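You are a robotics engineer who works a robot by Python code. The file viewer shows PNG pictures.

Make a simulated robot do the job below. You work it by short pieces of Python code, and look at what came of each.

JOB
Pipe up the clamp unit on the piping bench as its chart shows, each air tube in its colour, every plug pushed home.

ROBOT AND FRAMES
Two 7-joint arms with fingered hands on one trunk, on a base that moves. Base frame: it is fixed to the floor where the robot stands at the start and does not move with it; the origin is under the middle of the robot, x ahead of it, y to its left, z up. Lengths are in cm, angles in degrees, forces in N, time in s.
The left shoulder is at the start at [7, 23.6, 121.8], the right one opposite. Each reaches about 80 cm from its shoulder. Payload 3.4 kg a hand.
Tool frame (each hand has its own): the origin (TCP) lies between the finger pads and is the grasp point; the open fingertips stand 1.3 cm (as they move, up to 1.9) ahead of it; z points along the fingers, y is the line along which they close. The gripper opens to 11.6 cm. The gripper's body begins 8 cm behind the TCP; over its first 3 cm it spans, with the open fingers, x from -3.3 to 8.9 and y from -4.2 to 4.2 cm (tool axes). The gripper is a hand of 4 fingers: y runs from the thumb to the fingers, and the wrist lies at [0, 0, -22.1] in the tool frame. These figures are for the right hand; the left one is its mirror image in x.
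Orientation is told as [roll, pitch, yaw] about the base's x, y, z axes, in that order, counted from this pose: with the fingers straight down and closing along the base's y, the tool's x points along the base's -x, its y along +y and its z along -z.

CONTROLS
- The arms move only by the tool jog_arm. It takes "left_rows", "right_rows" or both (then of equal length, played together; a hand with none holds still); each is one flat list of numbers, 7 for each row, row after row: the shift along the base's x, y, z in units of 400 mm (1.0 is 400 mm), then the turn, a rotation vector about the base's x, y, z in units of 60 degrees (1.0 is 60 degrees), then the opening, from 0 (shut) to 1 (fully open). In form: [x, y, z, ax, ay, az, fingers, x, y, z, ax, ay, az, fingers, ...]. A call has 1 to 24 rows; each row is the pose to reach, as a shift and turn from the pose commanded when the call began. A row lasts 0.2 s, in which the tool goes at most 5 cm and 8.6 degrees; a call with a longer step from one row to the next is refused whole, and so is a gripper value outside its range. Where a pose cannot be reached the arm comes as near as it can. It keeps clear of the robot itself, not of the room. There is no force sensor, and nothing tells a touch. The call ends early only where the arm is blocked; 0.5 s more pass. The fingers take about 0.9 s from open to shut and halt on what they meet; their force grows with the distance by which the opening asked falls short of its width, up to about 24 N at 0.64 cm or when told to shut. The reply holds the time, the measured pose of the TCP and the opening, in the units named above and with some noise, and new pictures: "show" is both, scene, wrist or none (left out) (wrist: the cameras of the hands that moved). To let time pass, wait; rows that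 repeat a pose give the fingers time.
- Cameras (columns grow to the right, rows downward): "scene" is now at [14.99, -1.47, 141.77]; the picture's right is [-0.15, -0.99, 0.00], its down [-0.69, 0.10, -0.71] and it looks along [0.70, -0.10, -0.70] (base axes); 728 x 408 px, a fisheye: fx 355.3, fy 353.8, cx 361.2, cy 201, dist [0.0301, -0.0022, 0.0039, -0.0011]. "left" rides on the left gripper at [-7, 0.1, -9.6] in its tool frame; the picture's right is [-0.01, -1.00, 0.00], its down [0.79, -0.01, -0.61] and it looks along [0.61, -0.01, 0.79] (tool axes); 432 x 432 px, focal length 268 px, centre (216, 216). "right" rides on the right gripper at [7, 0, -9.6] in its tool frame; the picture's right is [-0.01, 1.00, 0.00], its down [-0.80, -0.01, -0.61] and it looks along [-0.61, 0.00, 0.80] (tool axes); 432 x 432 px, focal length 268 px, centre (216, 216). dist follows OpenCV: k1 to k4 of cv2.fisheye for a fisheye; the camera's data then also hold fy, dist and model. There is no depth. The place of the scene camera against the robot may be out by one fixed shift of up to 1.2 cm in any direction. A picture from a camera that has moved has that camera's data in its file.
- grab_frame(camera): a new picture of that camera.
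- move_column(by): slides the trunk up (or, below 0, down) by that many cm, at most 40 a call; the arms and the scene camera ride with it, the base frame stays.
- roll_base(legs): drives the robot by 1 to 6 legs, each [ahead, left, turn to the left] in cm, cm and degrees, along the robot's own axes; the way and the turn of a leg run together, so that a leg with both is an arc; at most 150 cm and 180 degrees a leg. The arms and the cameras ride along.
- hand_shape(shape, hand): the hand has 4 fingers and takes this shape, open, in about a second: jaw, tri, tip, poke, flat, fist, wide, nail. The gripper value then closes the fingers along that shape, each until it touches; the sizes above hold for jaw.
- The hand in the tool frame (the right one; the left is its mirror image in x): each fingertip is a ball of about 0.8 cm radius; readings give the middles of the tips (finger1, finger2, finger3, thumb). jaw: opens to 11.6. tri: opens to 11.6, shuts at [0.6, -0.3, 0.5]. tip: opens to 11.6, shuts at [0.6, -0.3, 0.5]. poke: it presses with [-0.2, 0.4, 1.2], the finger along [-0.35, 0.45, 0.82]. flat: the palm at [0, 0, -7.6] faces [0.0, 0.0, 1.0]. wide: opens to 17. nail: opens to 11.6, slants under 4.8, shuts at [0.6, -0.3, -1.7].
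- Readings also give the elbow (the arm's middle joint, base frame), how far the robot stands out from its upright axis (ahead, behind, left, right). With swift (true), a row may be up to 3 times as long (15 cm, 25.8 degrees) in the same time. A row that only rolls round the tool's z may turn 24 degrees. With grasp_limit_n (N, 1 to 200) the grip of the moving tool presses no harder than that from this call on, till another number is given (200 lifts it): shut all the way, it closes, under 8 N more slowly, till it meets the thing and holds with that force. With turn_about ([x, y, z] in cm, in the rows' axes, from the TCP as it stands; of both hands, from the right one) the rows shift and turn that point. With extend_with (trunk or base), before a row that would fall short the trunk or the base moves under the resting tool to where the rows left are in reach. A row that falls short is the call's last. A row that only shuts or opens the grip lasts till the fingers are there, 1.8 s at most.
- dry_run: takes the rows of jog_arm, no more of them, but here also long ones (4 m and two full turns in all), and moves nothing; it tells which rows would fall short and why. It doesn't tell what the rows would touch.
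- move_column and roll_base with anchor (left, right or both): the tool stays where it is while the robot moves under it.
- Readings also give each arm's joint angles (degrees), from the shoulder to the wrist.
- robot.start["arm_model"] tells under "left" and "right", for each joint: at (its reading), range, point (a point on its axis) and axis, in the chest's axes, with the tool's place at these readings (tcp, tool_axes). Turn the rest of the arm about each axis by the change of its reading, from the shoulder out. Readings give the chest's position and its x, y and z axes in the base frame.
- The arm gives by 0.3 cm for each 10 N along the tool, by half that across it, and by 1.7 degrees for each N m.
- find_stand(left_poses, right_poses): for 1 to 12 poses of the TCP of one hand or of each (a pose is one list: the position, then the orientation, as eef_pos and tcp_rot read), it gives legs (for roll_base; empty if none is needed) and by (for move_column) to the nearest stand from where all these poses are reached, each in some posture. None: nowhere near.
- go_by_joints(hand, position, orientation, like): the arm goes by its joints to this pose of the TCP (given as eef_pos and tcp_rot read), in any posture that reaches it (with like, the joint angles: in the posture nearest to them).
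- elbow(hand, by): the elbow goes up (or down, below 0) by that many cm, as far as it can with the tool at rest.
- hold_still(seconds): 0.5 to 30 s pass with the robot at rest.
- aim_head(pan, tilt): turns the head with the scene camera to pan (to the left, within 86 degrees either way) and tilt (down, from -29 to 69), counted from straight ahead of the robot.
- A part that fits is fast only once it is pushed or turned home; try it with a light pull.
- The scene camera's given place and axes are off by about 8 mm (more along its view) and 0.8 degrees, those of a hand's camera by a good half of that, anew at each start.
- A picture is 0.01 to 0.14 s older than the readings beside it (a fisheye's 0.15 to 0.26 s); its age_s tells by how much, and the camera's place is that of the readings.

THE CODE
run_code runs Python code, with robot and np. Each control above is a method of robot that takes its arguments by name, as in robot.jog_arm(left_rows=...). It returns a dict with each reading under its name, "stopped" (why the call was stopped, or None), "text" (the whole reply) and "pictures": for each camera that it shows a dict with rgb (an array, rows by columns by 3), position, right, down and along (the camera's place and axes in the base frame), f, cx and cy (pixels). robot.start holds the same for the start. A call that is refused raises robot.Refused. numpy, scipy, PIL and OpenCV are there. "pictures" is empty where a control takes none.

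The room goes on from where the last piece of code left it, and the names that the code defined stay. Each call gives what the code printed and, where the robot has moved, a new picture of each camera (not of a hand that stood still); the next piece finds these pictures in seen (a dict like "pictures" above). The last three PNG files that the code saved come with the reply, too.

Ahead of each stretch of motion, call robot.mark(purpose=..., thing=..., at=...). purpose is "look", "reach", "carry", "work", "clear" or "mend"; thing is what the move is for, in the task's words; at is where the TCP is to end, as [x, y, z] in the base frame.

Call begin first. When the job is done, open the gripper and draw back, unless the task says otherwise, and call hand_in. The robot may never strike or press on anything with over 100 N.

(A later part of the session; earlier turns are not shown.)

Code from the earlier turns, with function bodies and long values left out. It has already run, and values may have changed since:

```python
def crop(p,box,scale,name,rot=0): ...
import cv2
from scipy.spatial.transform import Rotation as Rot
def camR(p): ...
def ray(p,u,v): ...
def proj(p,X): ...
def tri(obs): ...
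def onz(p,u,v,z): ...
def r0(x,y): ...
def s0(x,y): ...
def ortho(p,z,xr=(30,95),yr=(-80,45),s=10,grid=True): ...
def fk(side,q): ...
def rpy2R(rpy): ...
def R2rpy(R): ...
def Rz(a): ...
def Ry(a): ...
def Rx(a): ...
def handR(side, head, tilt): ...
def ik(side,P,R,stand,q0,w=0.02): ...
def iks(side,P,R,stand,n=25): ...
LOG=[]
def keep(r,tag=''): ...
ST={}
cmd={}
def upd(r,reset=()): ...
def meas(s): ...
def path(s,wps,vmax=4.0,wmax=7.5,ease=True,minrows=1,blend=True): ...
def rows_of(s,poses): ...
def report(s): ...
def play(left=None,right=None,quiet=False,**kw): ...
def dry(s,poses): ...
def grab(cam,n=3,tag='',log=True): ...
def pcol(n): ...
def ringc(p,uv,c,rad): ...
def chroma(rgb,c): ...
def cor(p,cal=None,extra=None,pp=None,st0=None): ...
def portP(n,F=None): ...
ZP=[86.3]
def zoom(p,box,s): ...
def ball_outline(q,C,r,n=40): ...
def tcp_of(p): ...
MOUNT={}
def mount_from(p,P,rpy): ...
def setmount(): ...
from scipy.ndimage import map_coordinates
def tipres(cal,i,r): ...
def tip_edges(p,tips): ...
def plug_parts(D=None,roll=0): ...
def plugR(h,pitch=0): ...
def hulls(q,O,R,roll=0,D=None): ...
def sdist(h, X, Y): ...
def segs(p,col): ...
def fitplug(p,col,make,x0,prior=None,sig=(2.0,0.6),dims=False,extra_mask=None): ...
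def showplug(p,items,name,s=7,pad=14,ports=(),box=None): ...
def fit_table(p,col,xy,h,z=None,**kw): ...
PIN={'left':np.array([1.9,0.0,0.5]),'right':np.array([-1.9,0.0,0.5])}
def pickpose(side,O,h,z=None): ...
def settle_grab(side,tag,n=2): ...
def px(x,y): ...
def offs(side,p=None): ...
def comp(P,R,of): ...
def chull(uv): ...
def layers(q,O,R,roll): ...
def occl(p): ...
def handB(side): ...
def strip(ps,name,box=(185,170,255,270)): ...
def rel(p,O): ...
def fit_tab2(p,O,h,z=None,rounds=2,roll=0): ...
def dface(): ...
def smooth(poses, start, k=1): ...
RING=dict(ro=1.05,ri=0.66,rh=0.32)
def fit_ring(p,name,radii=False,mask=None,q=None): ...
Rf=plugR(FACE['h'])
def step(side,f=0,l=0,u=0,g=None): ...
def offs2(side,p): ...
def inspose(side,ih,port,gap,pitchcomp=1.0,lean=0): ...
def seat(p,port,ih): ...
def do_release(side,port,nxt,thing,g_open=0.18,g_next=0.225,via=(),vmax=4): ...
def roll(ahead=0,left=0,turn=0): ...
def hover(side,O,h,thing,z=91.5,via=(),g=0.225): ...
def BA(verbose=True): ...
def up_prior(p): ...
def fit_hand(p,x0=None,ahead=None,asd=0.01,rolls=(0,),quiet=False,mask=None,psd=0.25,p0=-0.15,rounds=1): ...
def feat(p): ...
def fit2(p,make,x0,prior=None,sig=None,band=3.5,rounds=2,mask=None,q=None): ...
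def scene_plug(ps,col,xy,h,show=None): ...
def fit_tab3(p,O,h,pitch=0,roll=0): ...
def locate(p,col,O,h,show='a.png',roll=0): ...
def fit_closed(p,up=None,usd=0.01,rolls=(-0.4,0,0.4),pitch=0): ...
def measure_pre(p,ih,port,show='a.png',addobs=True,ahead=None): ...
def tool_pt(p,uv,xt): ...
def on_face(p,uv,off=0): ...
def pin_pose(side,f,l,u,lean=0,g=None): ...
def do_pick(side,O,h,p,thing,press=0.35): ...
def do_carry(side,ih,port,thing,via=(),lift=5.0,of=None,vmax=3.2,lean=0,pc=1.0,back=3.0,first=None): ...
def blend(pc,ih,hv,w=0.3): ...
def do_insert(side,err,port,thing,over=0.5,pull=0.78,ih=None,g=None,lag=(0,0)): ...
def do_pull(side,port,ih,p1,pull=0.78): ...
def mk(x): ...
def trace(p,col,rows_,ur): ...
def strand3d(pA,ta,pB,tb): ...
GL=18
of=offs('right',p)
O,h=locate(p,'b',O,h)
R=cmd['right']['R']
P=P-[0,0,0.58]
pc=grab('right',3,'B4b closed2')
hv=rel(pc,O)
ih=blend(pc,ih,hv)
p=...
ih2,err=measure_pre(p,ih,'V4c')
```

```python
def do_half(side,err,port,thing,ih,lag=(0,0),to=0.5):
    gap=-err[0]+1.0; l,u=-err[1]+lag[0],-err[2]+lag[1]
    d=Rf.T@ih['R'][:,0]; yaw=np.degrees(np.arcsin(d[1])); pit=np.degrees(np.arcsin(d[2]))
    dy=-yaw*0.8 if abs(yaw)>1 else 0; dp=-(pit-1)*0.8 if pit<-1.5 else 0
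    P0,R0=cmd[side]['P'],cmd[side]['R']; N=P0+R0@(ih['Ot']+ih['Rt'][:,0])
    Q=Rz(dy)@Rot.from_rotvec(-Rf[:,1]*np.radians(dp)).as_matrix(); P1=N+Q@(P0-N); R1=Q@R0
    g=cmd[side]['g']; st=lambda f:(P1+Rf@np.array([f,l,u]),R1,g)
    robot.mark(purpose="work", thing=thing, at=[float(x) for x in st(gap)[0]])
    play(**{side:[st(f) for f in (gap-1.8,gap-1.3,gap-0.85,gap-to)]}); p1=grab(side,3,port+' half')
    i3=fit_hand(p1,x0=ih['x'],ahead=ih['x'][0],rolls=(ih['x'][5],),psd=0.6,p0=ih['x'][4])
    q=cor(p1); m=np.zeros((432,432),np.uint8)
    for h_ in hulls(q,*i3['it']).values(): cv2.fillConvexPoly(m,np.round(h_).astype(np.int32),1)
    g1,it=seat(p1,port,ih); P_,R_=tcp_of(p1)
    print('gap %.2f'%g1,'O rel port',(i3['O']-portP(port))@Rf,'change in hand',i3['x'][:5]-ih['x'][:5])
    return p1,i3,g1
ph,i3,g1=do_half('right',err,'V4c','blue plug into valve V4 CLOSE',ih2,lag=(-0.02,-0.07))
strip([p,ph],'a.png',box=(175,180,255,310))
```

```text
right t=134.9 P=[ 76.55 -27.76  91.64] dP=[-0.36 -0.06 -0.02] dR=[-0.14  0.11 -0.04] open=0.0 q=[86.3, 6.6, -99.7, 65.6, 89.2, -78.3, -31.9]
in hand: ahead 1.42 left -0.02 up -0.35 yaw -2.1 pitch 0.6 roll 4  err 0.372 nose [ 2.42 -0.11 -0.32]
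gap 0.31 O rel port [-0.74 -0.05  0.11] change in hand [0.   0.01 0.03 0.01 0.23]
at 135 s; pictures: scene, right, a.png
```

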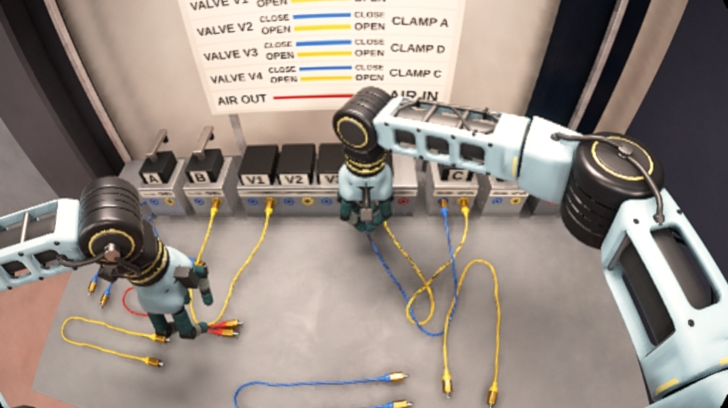

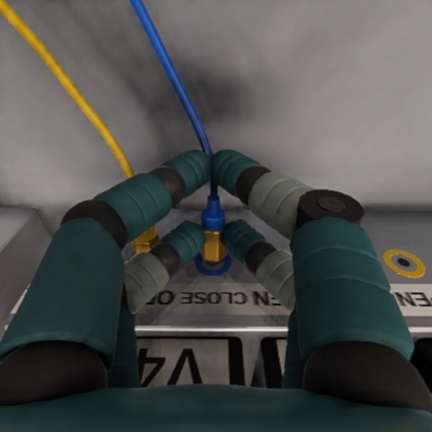

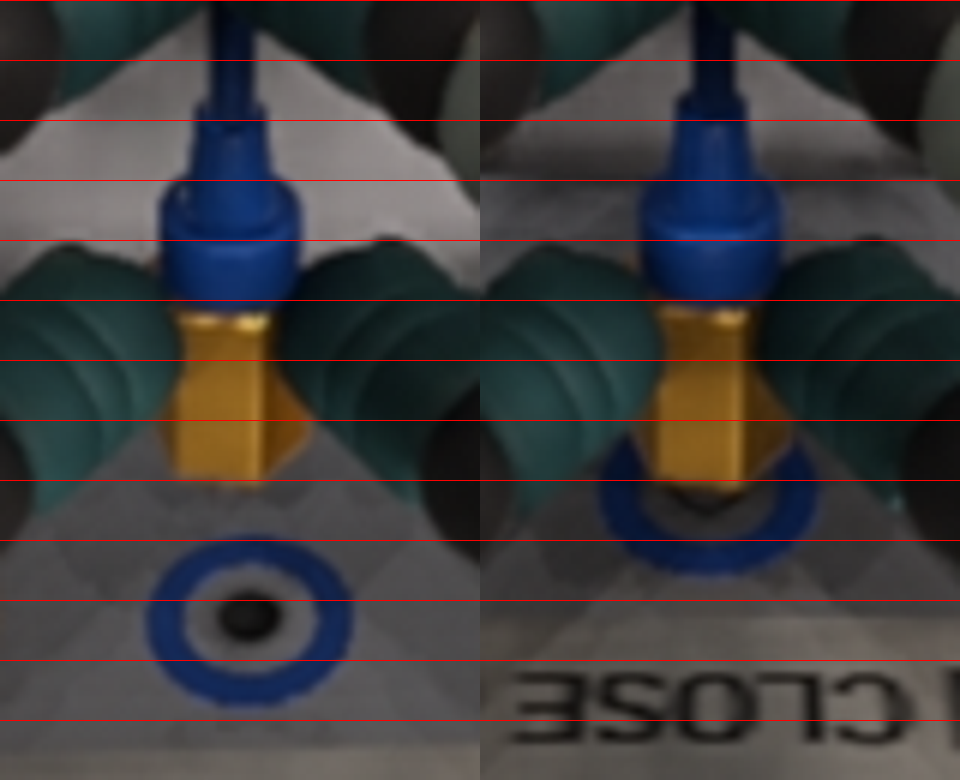

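```python
def seat(p,port,ih):
    q=cor(p); C=portP(port); P_,R_=tcp_of(p); O0=P_+R_@ih['Ot']; d=O0-q['position']; O0=q['position']+d*(C[2]-q['position'][2])/d[2]; x0=(O0-C)@Rf
    mk=lambda x:(C+Rf@np.array([x[0],x[1],0]),Rf@plugR(x[2]*10,x[4]*10),x[3]*30)
    x,e,sd=min([fit2(p,mk,[x0[0]+dx,x0[1],0,ih['x'][5],0],prior=lambda x:[x[4]/0.1],rounds=1) for dx in (0,-0.25)],key=lambda b:b[1])
    it=mk(x); O=it[0]
    f=p['rgb'].astype(float); ch=chroma(p['rgb'],pcol(port))/(cv2.GaussianBlur(f.mean(-1),(0,0),2)+10)
    ts=np.arange(-0.28,1.6,0.01); prof=0
    for a in np.radians([-20,-10,0,10,20]):
        uv=proj(q,O+np.array([0,np.sin(a),np.cos(a)])*RING['ro']@Rf.T+ts[:,None]*Rf[:,0])
        prof=prof+map_coordinates(ch,[uv[:,1],uv[:,0]],order=1)/5
    lo=prof[-30:].mean(); th=(prof.max()+lo)/2; k=np.where(prof>th)[0].max()
    return ts[k],it
print(seat(ph,'V4c',i3)[0])
def do_home(side,port,ih,gap,over=0.5,l=0,u=0,pull=0.78):
    play(**{side:[step(side,f,l,u) for f in (gap*0.55,gap+0.1,gap+over)]}); p1=grab(side,3,port+' home')
    g1,it=seat(p1,port,ih); P_,R_=tcp_of(p1); print('gap when pushed %.2f'%g1,'pin',(P_+R_@PIN[side]-portP(port))@Rf)
    if g1>0.12: print('NOT HOME'); strip([LOG[-2],p1],'a.png',box=(175,180,255,310)); return False
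    return do_pull(side,port,ih,p1,pull)
print(do_home('right','V4c',i3,0.68,u=-0.05))
```

```text
0.7200000000000009
right t=136.0 P=[ 77.32 -27.79  91.84] dP=[-0.76  0.02  0.23] dR=[-0.23  0.31  0.06] open=0.0 q=[85.7, 4.5, -99.2, 60.5, 89.6, -78.8, -34.9]
gap when pushed -0.01 pin [-1.42  0.04  0.54]
right t=136.7 P=[ 77.23 -27.79  91.69] dP=[-0.07 -0.05  0.08] dR=[-0.15 -0.09 -0.04] open=0.0 q=[86.0, 5.7, -99.2, 63.4, 88.8, -78.5, -33.0]
gap when pulled 0.00
True
at 137 s; pictures: scene, right, a.png
```

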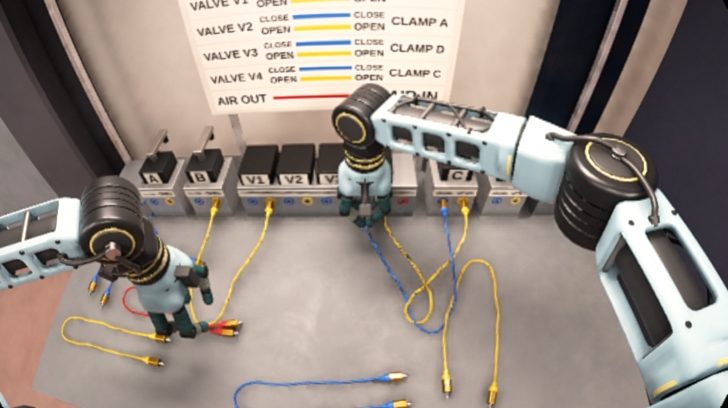

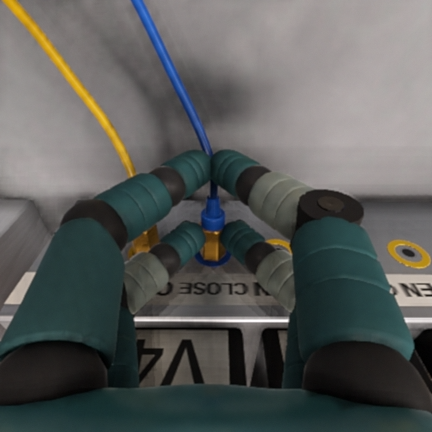

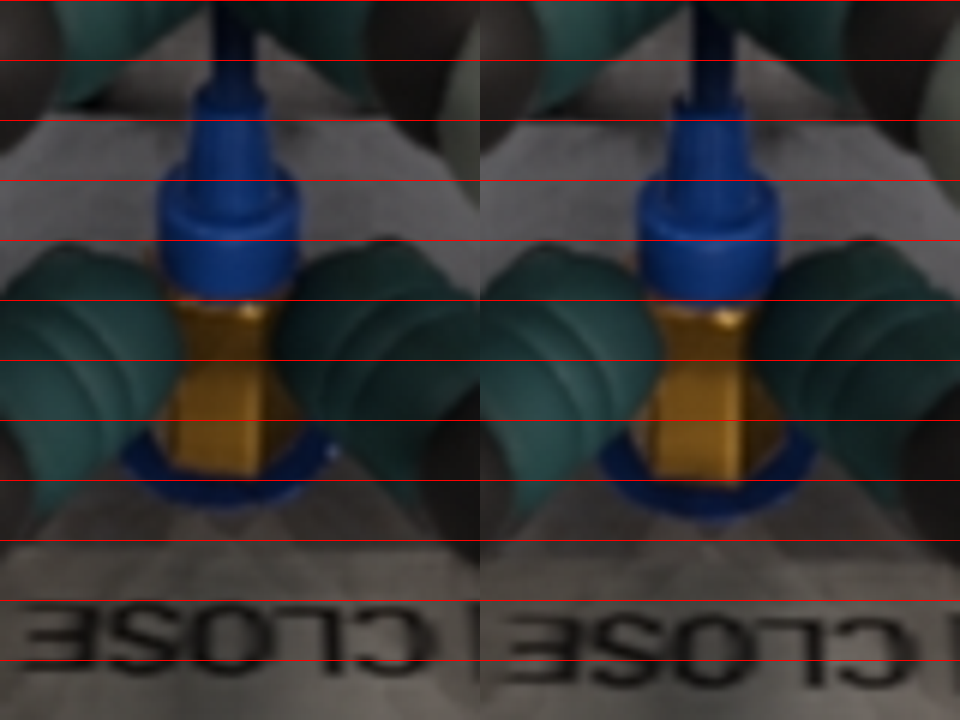

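```python
pr=do_release('right','V4c',None,'',g_open=0.175)
crop(pr,(96,140,316,340),4,'b.png')
robot.mark(purpose="look", thing="remaining air tube plugs", at=[float(x) for x in cmd['right']['P']])
r=robot.aim_head(pan=0,tilt=57); upd(r)
ps=grab('scene',3,'tilt57')
ortho(cor(ps),ZP[0]-0.3,xr=(33,90),yr=(-78,38),s=14).save('o.png')
```

```text
at 139 s; pictures: scene, right, b.png, o.png
```

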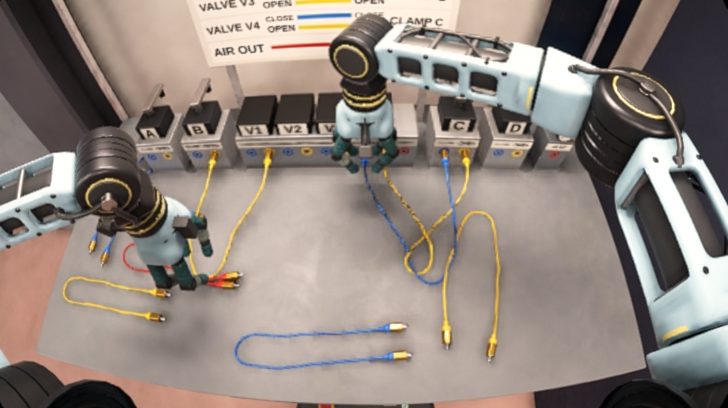

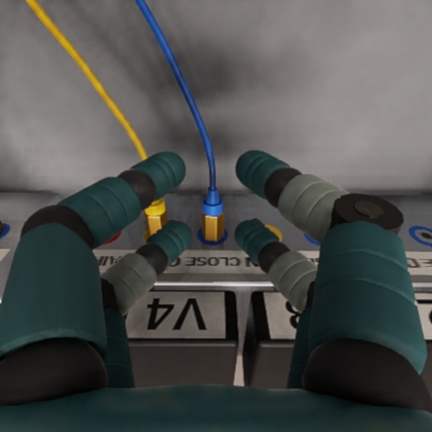

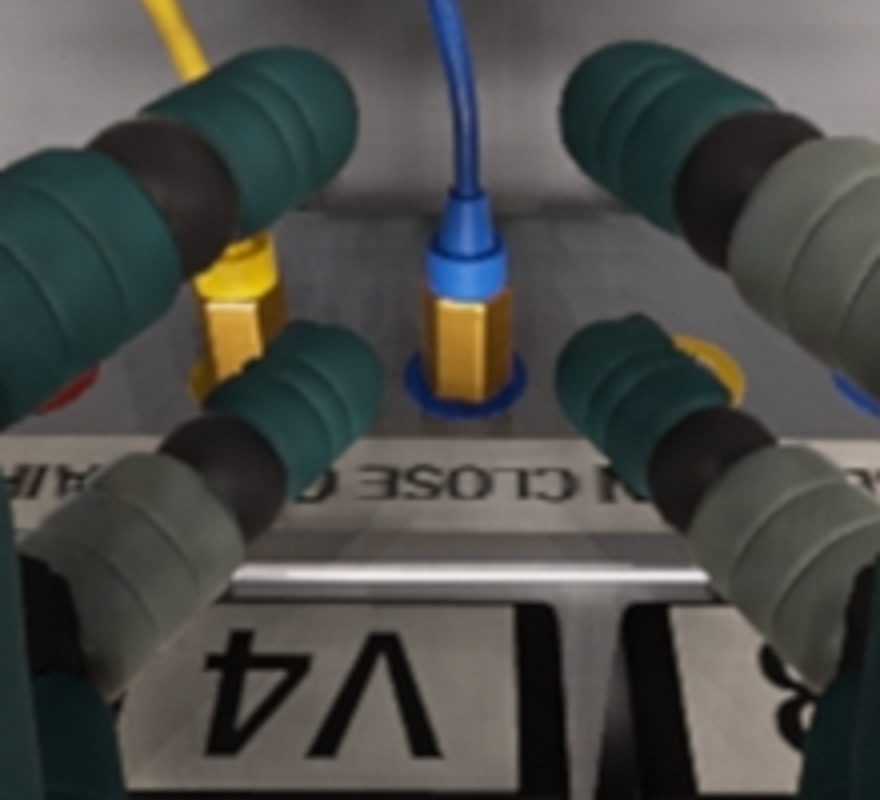

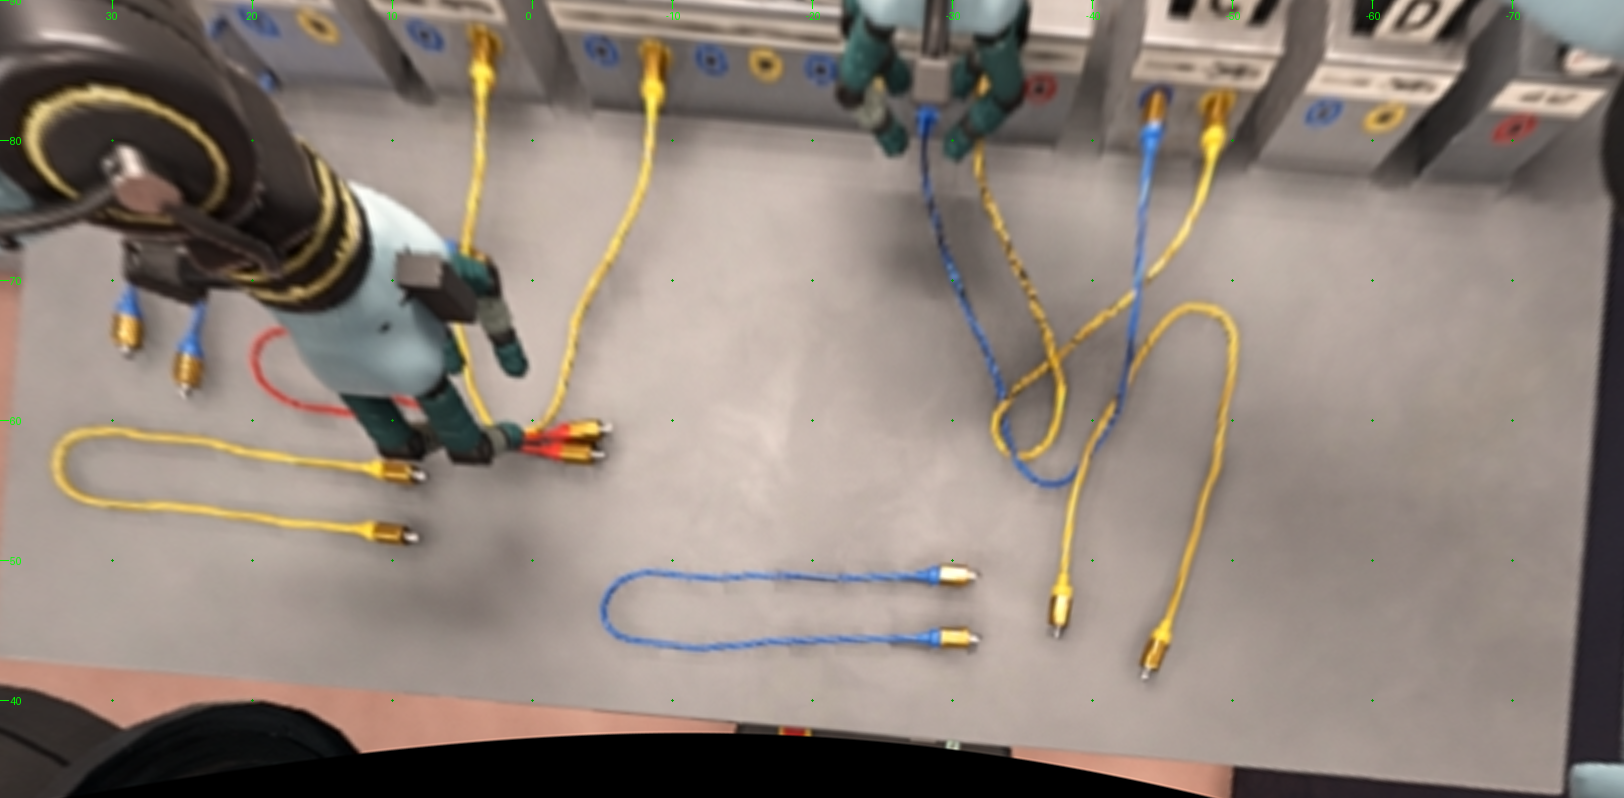

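```python
Y3a=scene_plug(ps,'y',(45.6,-37.6),175); Y3b=scene_plug(ps,'y',(42.4,-43.9),157)
def cur_stand():
    c=ST['chest position']; return (c[0]-0.45,c[1],ST['robot x, y, heading'][2],c[2])
st=cur_stand(); print(st)
def sh(st,a,l,t=0,z=0):
    v=Rz(st[2])@[a,l,0]; return (st[0]+v[0],st[1]+v[1],st[2]+t,st[3]+z)
for a,l in ((0,0),(-6,0),(-10,0),(-10,6),(-14,0),(-6,10),(-4,14)):
    P,R=pickpose('right',*Y3b,z=87.4); q,e,el=ik('right',P,R,sh(st,a,l),np.array([80,60,-105,130,70,-78,160.]))
    print('b',a,l,np.round(q),round(e,2))
for a,l in ((0,0),(0,-8),(0,-12),(-4,-12),(4,-12)):
    P,R=pickpose('right',*Y3a,z=87.4); q,e,el=ik('right',P,R,sh(st,a,l),np.array([80,30,-105,130,70,-78,-160.]))
    print('a',a,l,np.round(q),round(e,2))
for a,l in ((0,0),(-4,0),(-4,14)):
    for port in ('Do','OUT','Dc','V3o','IN'):
        P=portP(port)-dface()*2.8+[0,0,0.7]; q,e,el=ik('right',P,handR('right',-5,2),sh(st,a,l),np.array([88,40,-105,80,90,-76,-50.]))
        print(port,a,l,np.round(q),round(e,2))
```

```text
scene plug [ 45.66 -37.52  86.62] 173.9 0.14
scene plug [ 42.61 -44.    86.62] 157.7 0.08
(23.64, -23.33, -5.2, 121.67)
b 0 0 [  7.  59. -42. 144.  48. -99. 172.] 2.06
b -6 0 [ 23.  61. -51. 138.  55. -95. 172.] 0.0
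b -10 0 [ 44.  61. -68. 130.  62. -89. 172.] 0.0
b -10 6 [  79.   75. -105.  131.   71.  -73.  166.] 0.0
b -14 0 [ 72.  59. -94. 122.  72. -78. 172.] 0.0
b -6 10 [  78.   88. -107.  137.   68.  -71.  160.] 0.0
b -4 14 [  77.   99. -107.  138.   69.  -69.  150.] 0.0
a 0 0 [  82.   46. -112.  139.   65.  -77. -172.] 0.0
a 0 -8 [  80.   27. -108.  129.   68.  -79. -163.] 0.0
a 0 -12 [  78.   18. -106.  123.   70.  -80. -161.] 0.0
a -4 -12 [  79.   19. -104.  117.   73.  -79. -168.] 0.0
a 4 -12 [  77.   15. -107.  128.   67.  -82. -153.] 0.0
Do 0 0 [  90.   49. -104.   81.   91.  -74.  -58.] 0.0
OUT 0 0 [  89.   56. -103.   75.   93.  -74.  -72.] 0.0
Dc 0 0 [  90.   45. -104.   82.   90.  -75.  -53.] 0.0
V3o 0 0 [  86.   -4. -101.   51.   92.  -78.  -35.] 0.0
IN 0 0 [  88.   18. -102.   72.   90.  -76.  -35.] 0.0
Do -4 0 [  88.   41. -102.   66.   93.  -75.  -65.] 0.0
OUT -4 0 [  87.   46. -102.   58.   95.  -75.  -78.] 0.0
Dc -4 0 [  88.   37. -102.   67.   93.  -75.  -60.] 0.0
V3o -4 0 [  82.  -21. -100.   14.   94.  -80.  -55.] 0.04
IN -4 0 [  87.   10. -101.   55.   93.  -77.  -45.] 0.0
Do -4 14 [  86.   47. -100.   49.   97.  -76.  -88.] 0.0
OUT -4 14 [  82.   35.  -96.   12.  100.  -79. -114.] 0.47
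Dc -4 14 [  87.   47. -101.   56.   96.  -76.  -81.] 0.0
V3o -4 14 [  87.   16. -101.   60.   92.  -77.  -46.] 0.0
IN -4 14 [  88.   32. -102.   68.   92.  -76.  -54.] 0.0
at 139 s; pictures: none, as the robot has not moved
```

```python
Ph,Rh=pickpose('right',*Y3b,z=91.8)
robot.mark(purpose="reach", thing="yellow air tube plug (front right)", at=[float(x) for x in Ph])
roll(-4,13)
def hover(side,O,h,thing,z=91.8,via=(),g=0.225,mark=True):
    Ph,Rh=pickpose(side,O,h,z=z)
    if mark: robot.mark(purpose="reach", thing=thing, at=[float(x) for x in Ph])
    pl=smooth(path(side,list(via)+[(Ph,Rh,g)],vmax=4,wmax=8.3),cmd[side]['P'])
    d=dry(side,pl if len(pl)<=24 else pl[::-1][::2][::-1])
    if not d.startswith('every row'): print(d); return None
    play(**{side:pl}); return grab(side,4,thing+' near')
print(cmd['right']['P'])
p=hover('right',*Y3b,'yellow air tube plug (front right)',via=[(np.array([60,-29,96]),handR('right',-95,0),0.21),(np.array([49,-41.5,94]),handR('right',-175,0),0.225)],mark=False)
O,h=locate(p,'y',*Y3b)
```

```text
base [20.84, -10.4, -5.1] None
[ 72.85 -14.2   94.74]
right hand would fall short: row 12, 13 (row 12: joint 4, 7 at its end (1 is at the shoulder); short by 0.5 cm and 44.0 degrees; another posture of the arm reaches the last pose; with extend_with the robot looks for a place from which the rows are in reach)
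right fingertips at the last pose, as now bent (base frame): [[46.9, -47.9, 91.4], [43.3, -46.5, 91.3], [44.7, -43.1, 91.4], [48.2, -44.4, 91.3]]
Traceback (most recent call last):
  File "code53", line 9, in locate
    O,h,e=fit_table(p,col,O,h,sig=(3.0,1.5,0.7))
          ~~~~~~~~~^^^^^^^^^^^^^^^^^^^^^^^^^^^^^
  File "code17", line 70, in fit_table
    x,e,sd=fitplug(p,col,mk,[xy[0],xy[1],h/10],**kw); return np.array([x[0],x[1],z]),x[2]*10,e
           ~~~~~~~^^^^^^^^^^^^^^^^^^^^^^^^^^^^^^^^^^
  File "code17", line 32, in fitplug
    q=cor(p); br,cl,w=segs(p,col); x=np.array(x0,float)
  File "code13", line 13, in cor
    cal=CAL[p['cam']] if cal is None else cal
            ~^^^^^^^
TypeError: 'NoneType' object is not subscriptable
at 141 s; pictures: scene, right, left
```

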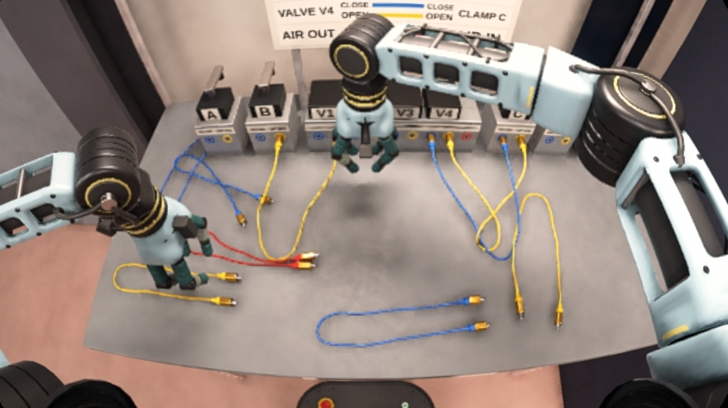

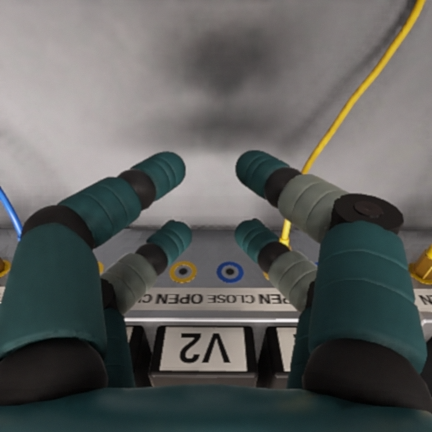

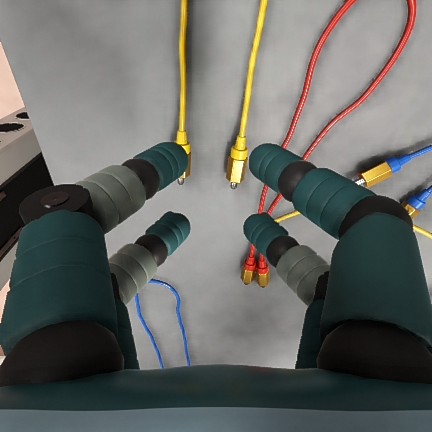

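```python
def rows_of(s,poses):
    P0,R0=cmd[s]['P'],cmd[s]['R']; out=[]; prev=np.zeros(3)
    for P,R,g in poses:
        rv=Rot.from_matrix(R@R0.T).as_rotvec(); a=np.linalg.norm(rv)
        if a>1e-6:
            alt=rv/a*(a-2*np.pi)
            if np.linalg.norm(alt-prev)<np.linalg.norm(rv-prev): rv=alt
        prev=rv
        out+=list((P-P0)/40)+list(np.degrees(rv)/60)+[float(np.clip(g,0,1))]
    return [float(x) for x in out]
robot.mark(purpose="reach", thing="yellow air tube plug (front right)", at=[float(x) for x in Ph])
roll(-3.5,0)
p=hover('right',*Y3b,'yellow air tube plug (front right)',via=[(np.array([58,-29,96]),handR('right',-95,0),0.21),(np.array([49,-42,93.5]),handR('right',-175,0),0.225)],mark=False)
if p is not None: O,h=locate(p,'y',*Y3b)
```

```text
base [17.38, -9.94, -5.0] None
right t=149.3 P=[ 45.87 -45.26  91.72] dP=[ 0.18 -0.   -0.08] dR=[-0.29  0.34  0.08] open=2.52 q=[85.9, 93.2, -103.9, 136.1, 76.8, -77.8, 151.6]
plug [ 42.47 -43.81  86.7 ] heading 157.6 pitch 2.6 roll -3 err 0.317 rel [ 1.67 -0.06 -4.55] [np.float64(2.6), np.float64(2.6)]
at 149 s; pictures: scene, right, left, a.png
```

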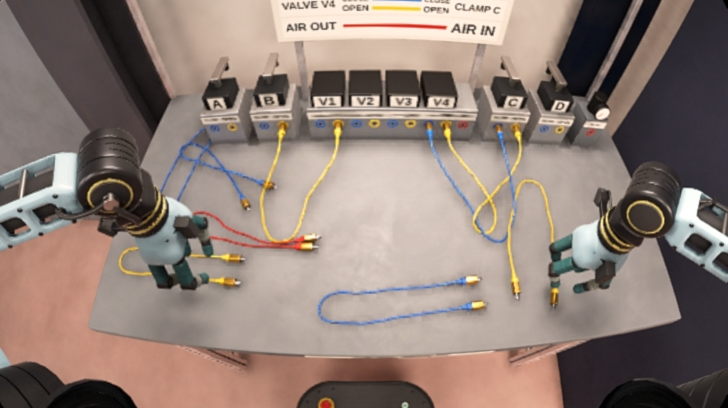

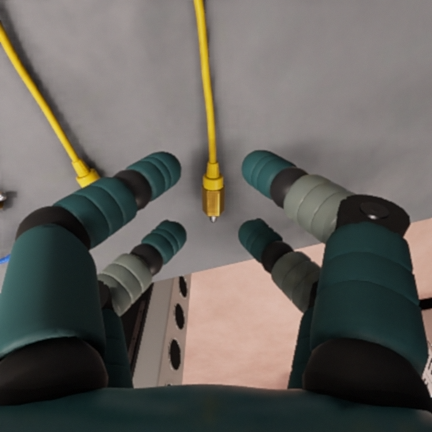

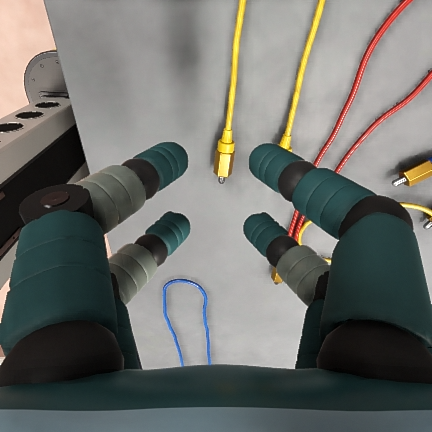

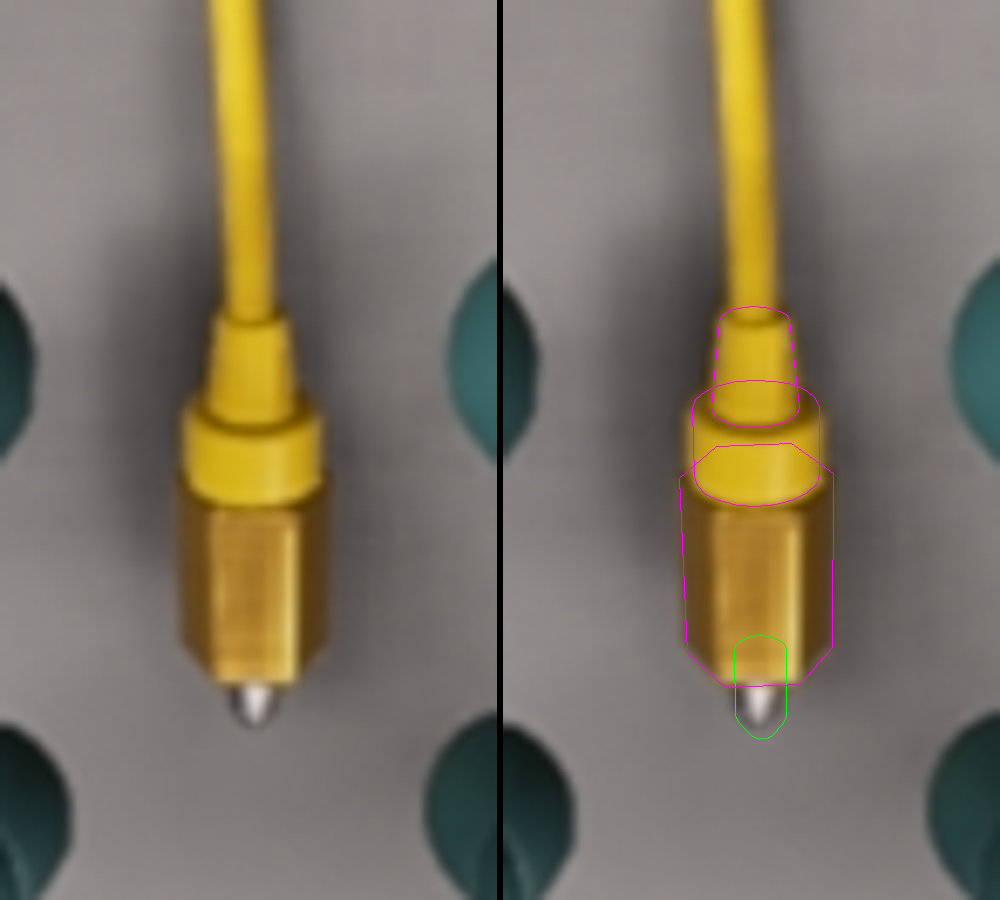

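```python
GL=16; GB=1.42
pc=do_pick('right',O,h,p,'yellow air tube plug (front right)')
ih=fit_closed(pc,pitch=0); hv=rel(pc,O); print('from hover',hv); showplug(pc,[ih['it']],'b.png',pad=24)
tips=np.array(ST['right_fingertips'])
def lift_rows(side,wps,vmax=3.2):
    P0,R0=cmd[side]['P'].copy(),cmd[side]['R']; g=cmd[side]['g']
    pr=float(np.clip(meas(side)[0][2]-P0[2],0,1))
    first=[(P0+[0,0,z],R0,g) for z in (pr*0.6,pr*0.85,pr+0.6,pr+1.8)]
    sv=dict(cmd[side]); cmd[side]=dict(P=first[-1][0],R=R0,g=g)
    rest=smooth(path(side,wps,vmax=vmax,wmax=7.5),first[-1][0]); cmd[side]=sv
    return first+rest
if 2.2<tips[1,1]-tips[2,1]<3.1:
    ih=blend(pc,ih,hv)
    robot.mark(purpose="carry", thing="yellow air tube plug to clamp D OPEN", at=[float(x) for x in inspose('right',ih,'Do',0)[0]])
    rows=lift_rows('right',[(np.array([46.3,-45.3,91.5]),handR('right',-190,0),None),(np.array([48,-44,93]),handR('right',-140,0),None)])
    print(dry('right',rows)[:40]); play(right=rows); print(ST['right_fingertips'])
    pl_=grab('right',2,'Y3b lifted'); strip([pc,pl_],'a.png',box=(175,180,255,300))
```

```text
right t=151.3 P=[ 45.86 -45.05  87.31] dP=[0.43 0.09 0.25] dR=[-0.27  0.35  0.31] open=1.0 q=[80.3, 90.1, -107.5, 132.7, 70.7, -70.3, 153.2]
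tips [[1.9, 1.27, 0.41], [-1.87, 1.87, 0.41], [-1.96, -1.31, 0.45], [1.78, -1.03, 0.36]]
up by height -0.22 by tips -0.12 [ 45.75 -45.09  87.35]
closed: ahead 1.40 left 0.16 up -0.16 yaw 1.2 pitch 0.3 roll -8  err 0.382
from hover [ 1.62  0.06 -0.15]
at 151 s; pictures: scene, right, b.png
```

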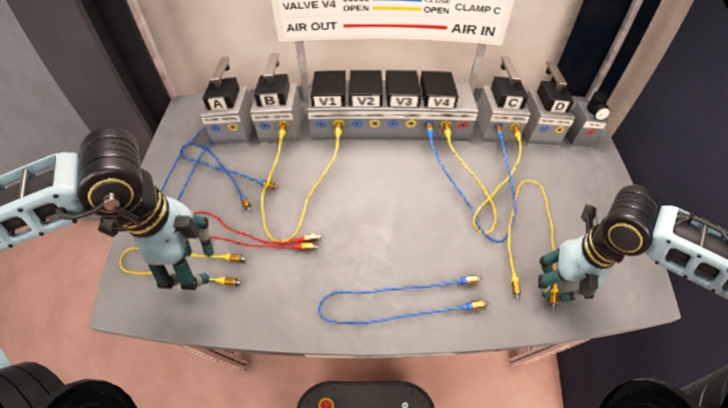

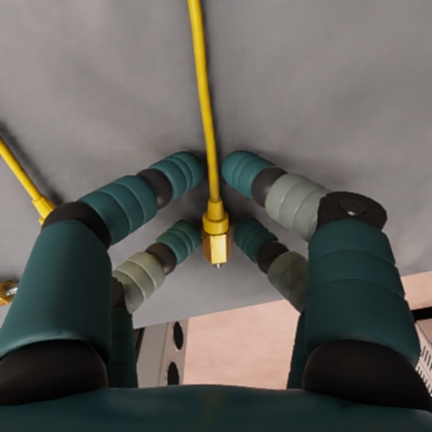

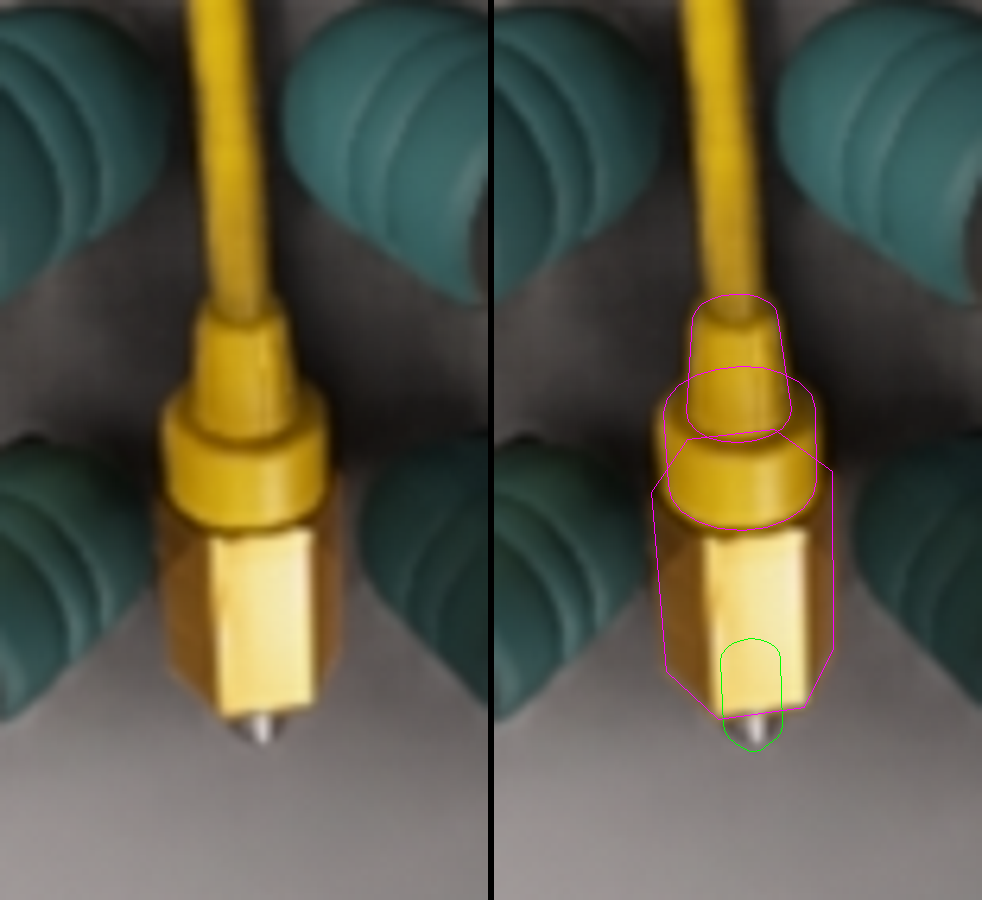

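```python
P0,R0=cmd['right']['P'].copy(),cmd['right']['R']
play(right=[(P0+[0,0,z],R0,0.0) for z in (0.15,0.25)]); print(ST['right_fingertips'])
pc2=grab('right',3,'Y3b closed2'); ih=fit_closed(pc2,pitch=0); hv=rel(pc2,O); print('from hover',hv); showplug(pc2,[ih['it']],'b.png',pad=24)
```

```text
right t=152.4 P=[ 45.76 -45.04  87.53] dP=[0.33 0.1  0.22] dR=[-0.2  -0.01  0.11] open=0.0 q=[80.3, 90.7, -107.4, 133.2, 70.4, -70.0, 153.3]
[[1.93, 0.79, 0.55], [-1.92, 1.75, 0.39], [-1.88, -0.81, 0.41], [1.9, -0.59, 0.48]]
up by height -0.31 by tips -0.09 [ 45.76 -44.98  87.32]
closed: ahead 1.36 left 0.45 up -0.20 yaw 2.8 pitch 0.7 roll -3  err 0.386
from hover [ 1.59  0.18 -0.09]
at 153 s; pictures: scene, right, b.png
```

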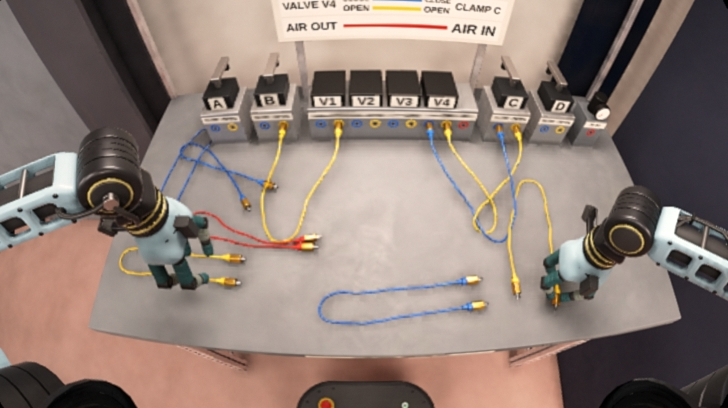

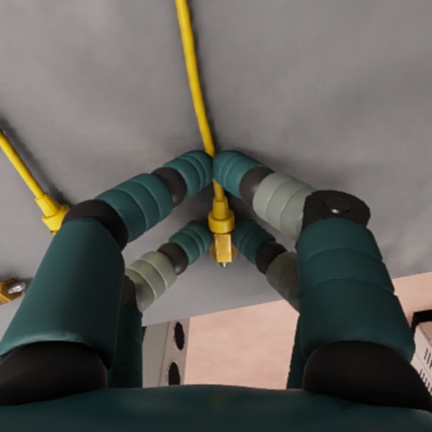

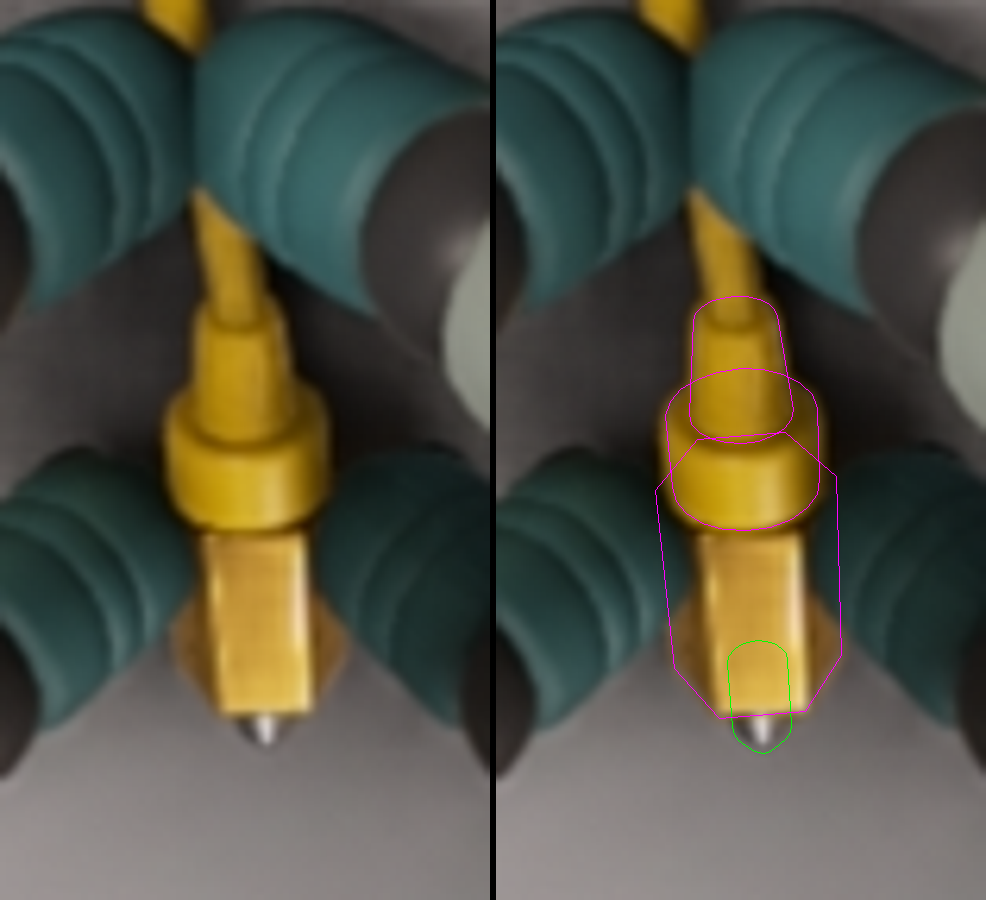

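```python
ih=blend(pc2,ih,hv,w=0.25)
robot.mark(purpose="carry", thing="yellow air tube plug to clamp D OPEN", at=[float(x) for x in inspose('right',ih,'Do',0)[0]])
rows=lift_rows('right',[(np.array([46.3,-45.3,91.5]),handR('right',-190,0),None),(np.array([48,-44,93]),handR('right',-140,0),None)])[2:]
print(dry('right',rows)[:40]); play(right=rows); print(ST['right_fingertips'])
pl_=grab('right',2,'Y3b lifted'); strip([pc2,pl_],'a.png',box=(175,180,255,300))
ih=fit_hand(pl_,x0=ih['x'],ahead=ih['x'][0],rolls=(0,),rounds=2)
```

```text
in hand: ahead 1.41 left 0.46 up -0.25 yaw 3.0 pitch 1.4 roll -2  err 0.392 nose [ 2.41  0.58 -0.19]
every row is in reach
right fingertips a
right t=156.1 P=[ 48.18 -44.07  92.72] dP=[ 0.18 -0.07 -0.28] dR=[-0.27  0.17  0.  ] open=0.0 q=[82.4, 87.8, -97.1, 133.3, 79.4, -79.7, 91.5]
[[1.93, 0.79, 0.55], [-1.92, 1.75, 0.39], [-1.85, -0.69, 0.4], [1.9, -0.59, 0.48]]
in hand: ahead 1.42 left 0.43 up -0.32 yaw 3.1 pitch -1.5 roll 1  err 0.439 nose [ 2.41  0.56 -0.38]
at 156 s; pictures: scene, right, a.png
```

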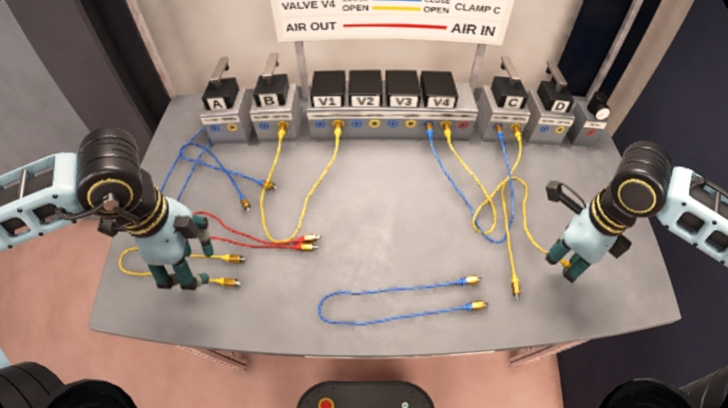

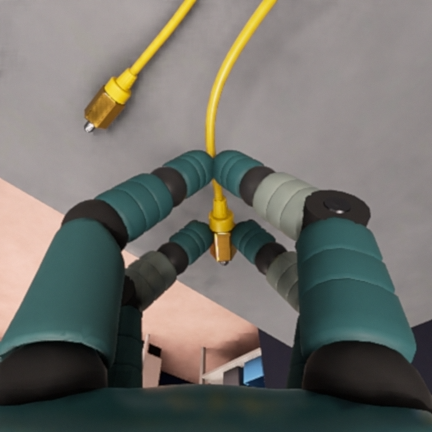

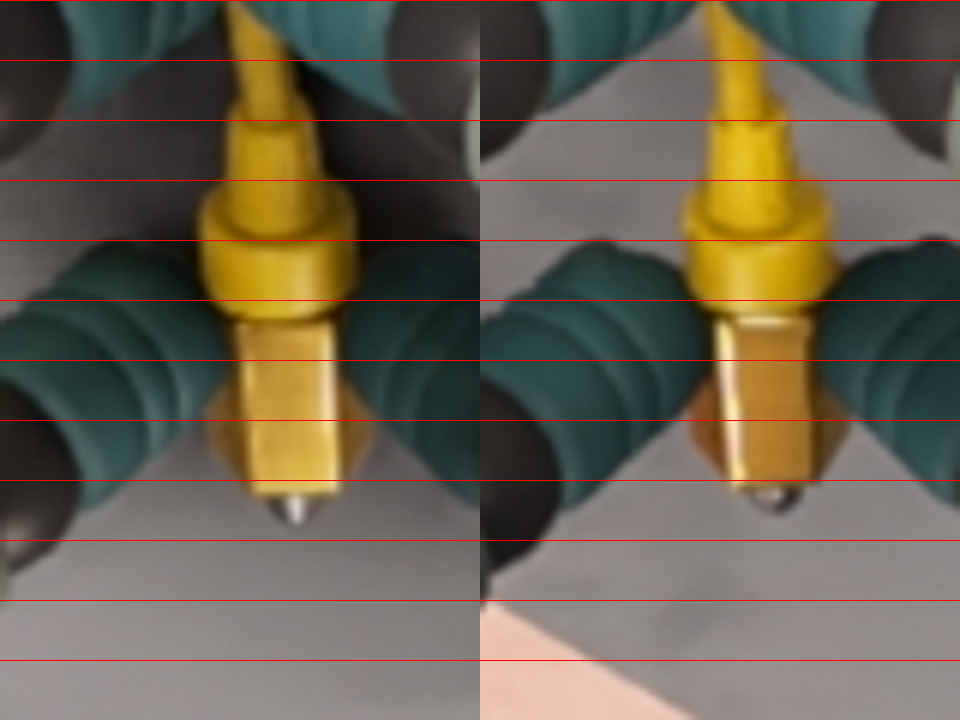

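```python
import inspect
ps=grab('scene',3,'ctx')
from PIL import Image
Image.fromarray(ps['rgb'].astype(np.uint8)).resize((1456,816),Image.LANCZOS).save('a.png')
ortho(cor(ps),ZP[0]-0.3,(30,95),(-80,45),10).save('b.png')
```

```text
at 156 s; pictures: a.png, b.png
```

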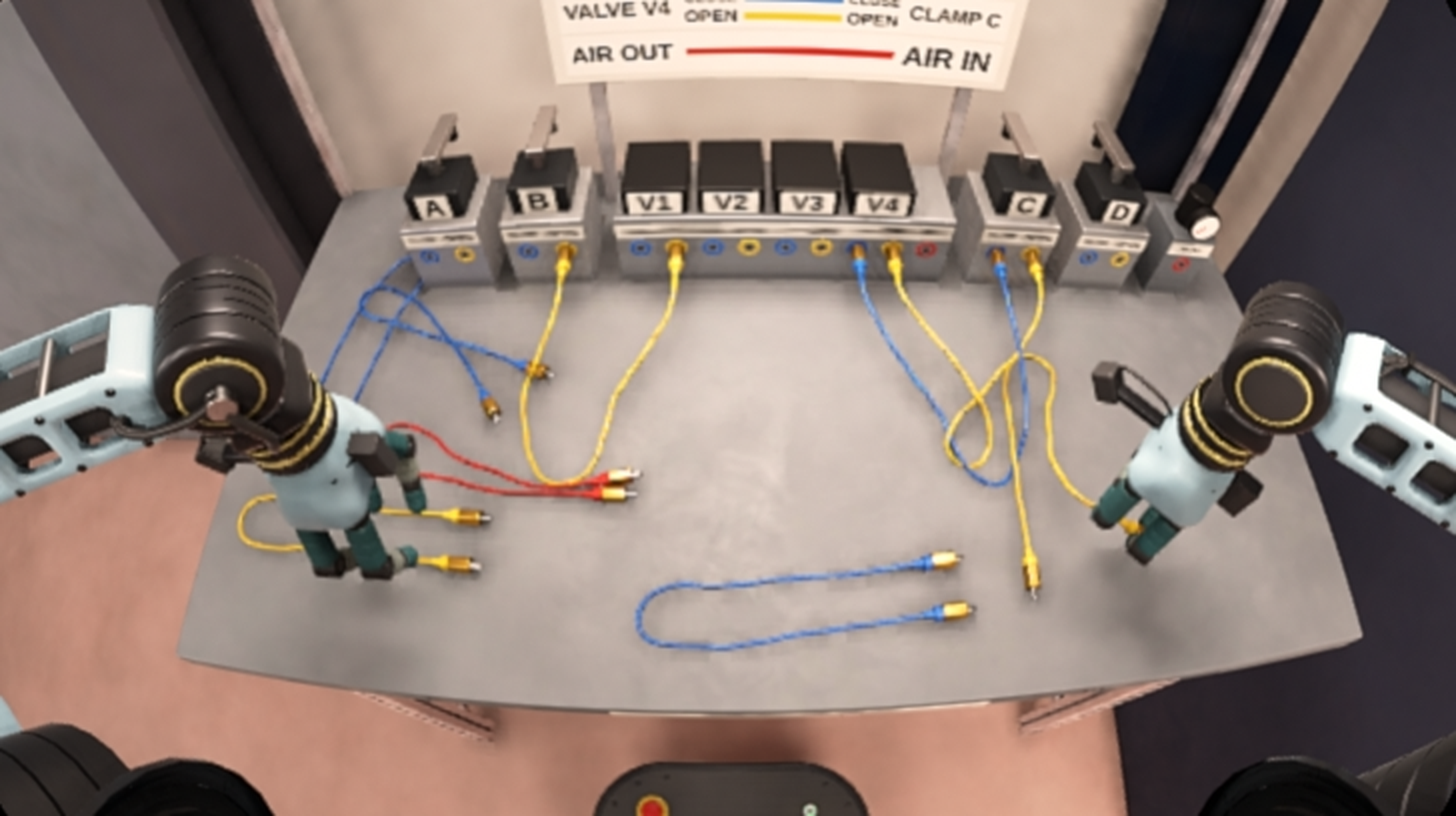

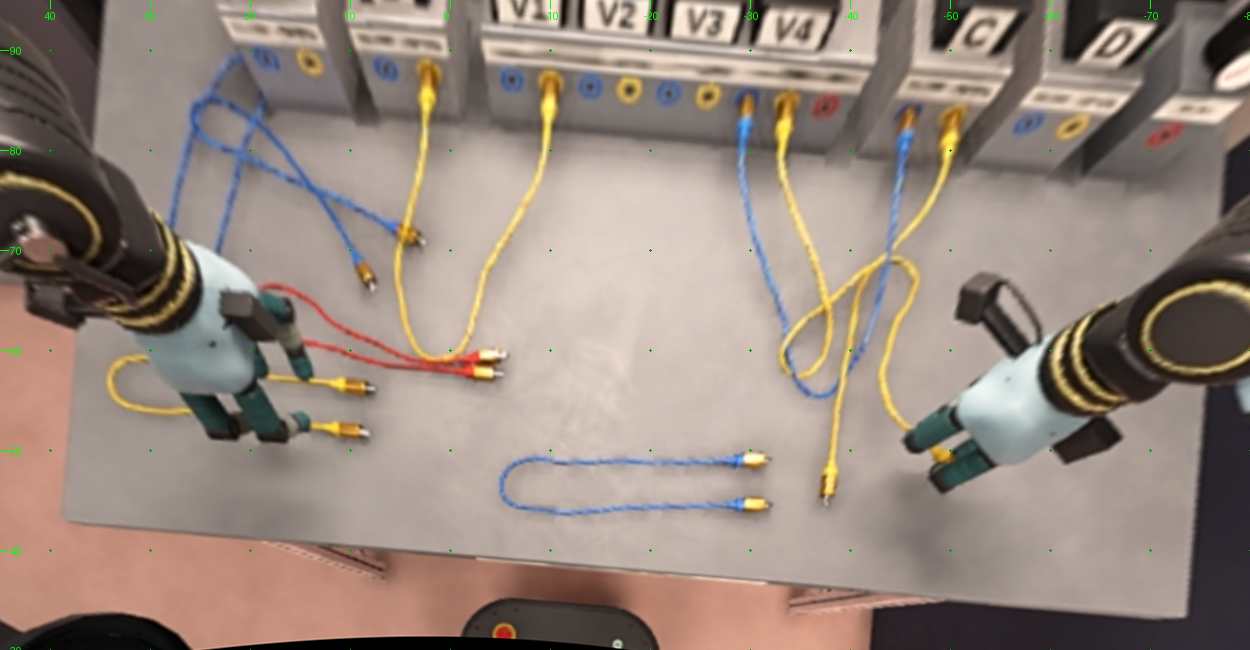

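```python
P_,R_=inspose('right',ih,'Do',0,pitchcomp=0,lean=2)
robot.mark(purpose="carry", thing="yellow tube plug to clamp D OPEN", at=[float(x) for x in P_])
r=roll(7.8,-19.0)
print(cmd['right'],ST['right_joint angles'])
pc=grab('right',3,'Y3b after roll')
ih=fit_hand(pc,x0=ih['x'],ahead=ih['x'][0],rolls=(ih['x'][5],),psd=0.6,p0=ih['x'][4])
showplug(pc,[ih['it']],'a.png',pad=24)
ps=grab('scene',3,'after roll'); ortho(cor(ps),ZP[0]-0.3,(30,95),(-80,45),10).save('b.png')
```

```text
base [23.76, -28.62, -5.0] None
{'P': array([ 54.56, -62.89,  92.62]), 'R': array([[ 0.77,  0.64, -0.  ],
       [ 0.64, -0.77, -0.  ],
       [-0.  ,  0.  , -1.  ]]), 'g': 0.0} [82.3, 87.7, -97.1, 133.2, 79.4, -79.6, 91.5]
in hand: ahead 1.42 left 0.43 up -0.31 yaw 3.2 pitch -2.4 roll -4  err 0.467 nose [ 2.41  0.56 -0.41]
at 158 s; pictures: scene, right, left, a.png, b.png
```

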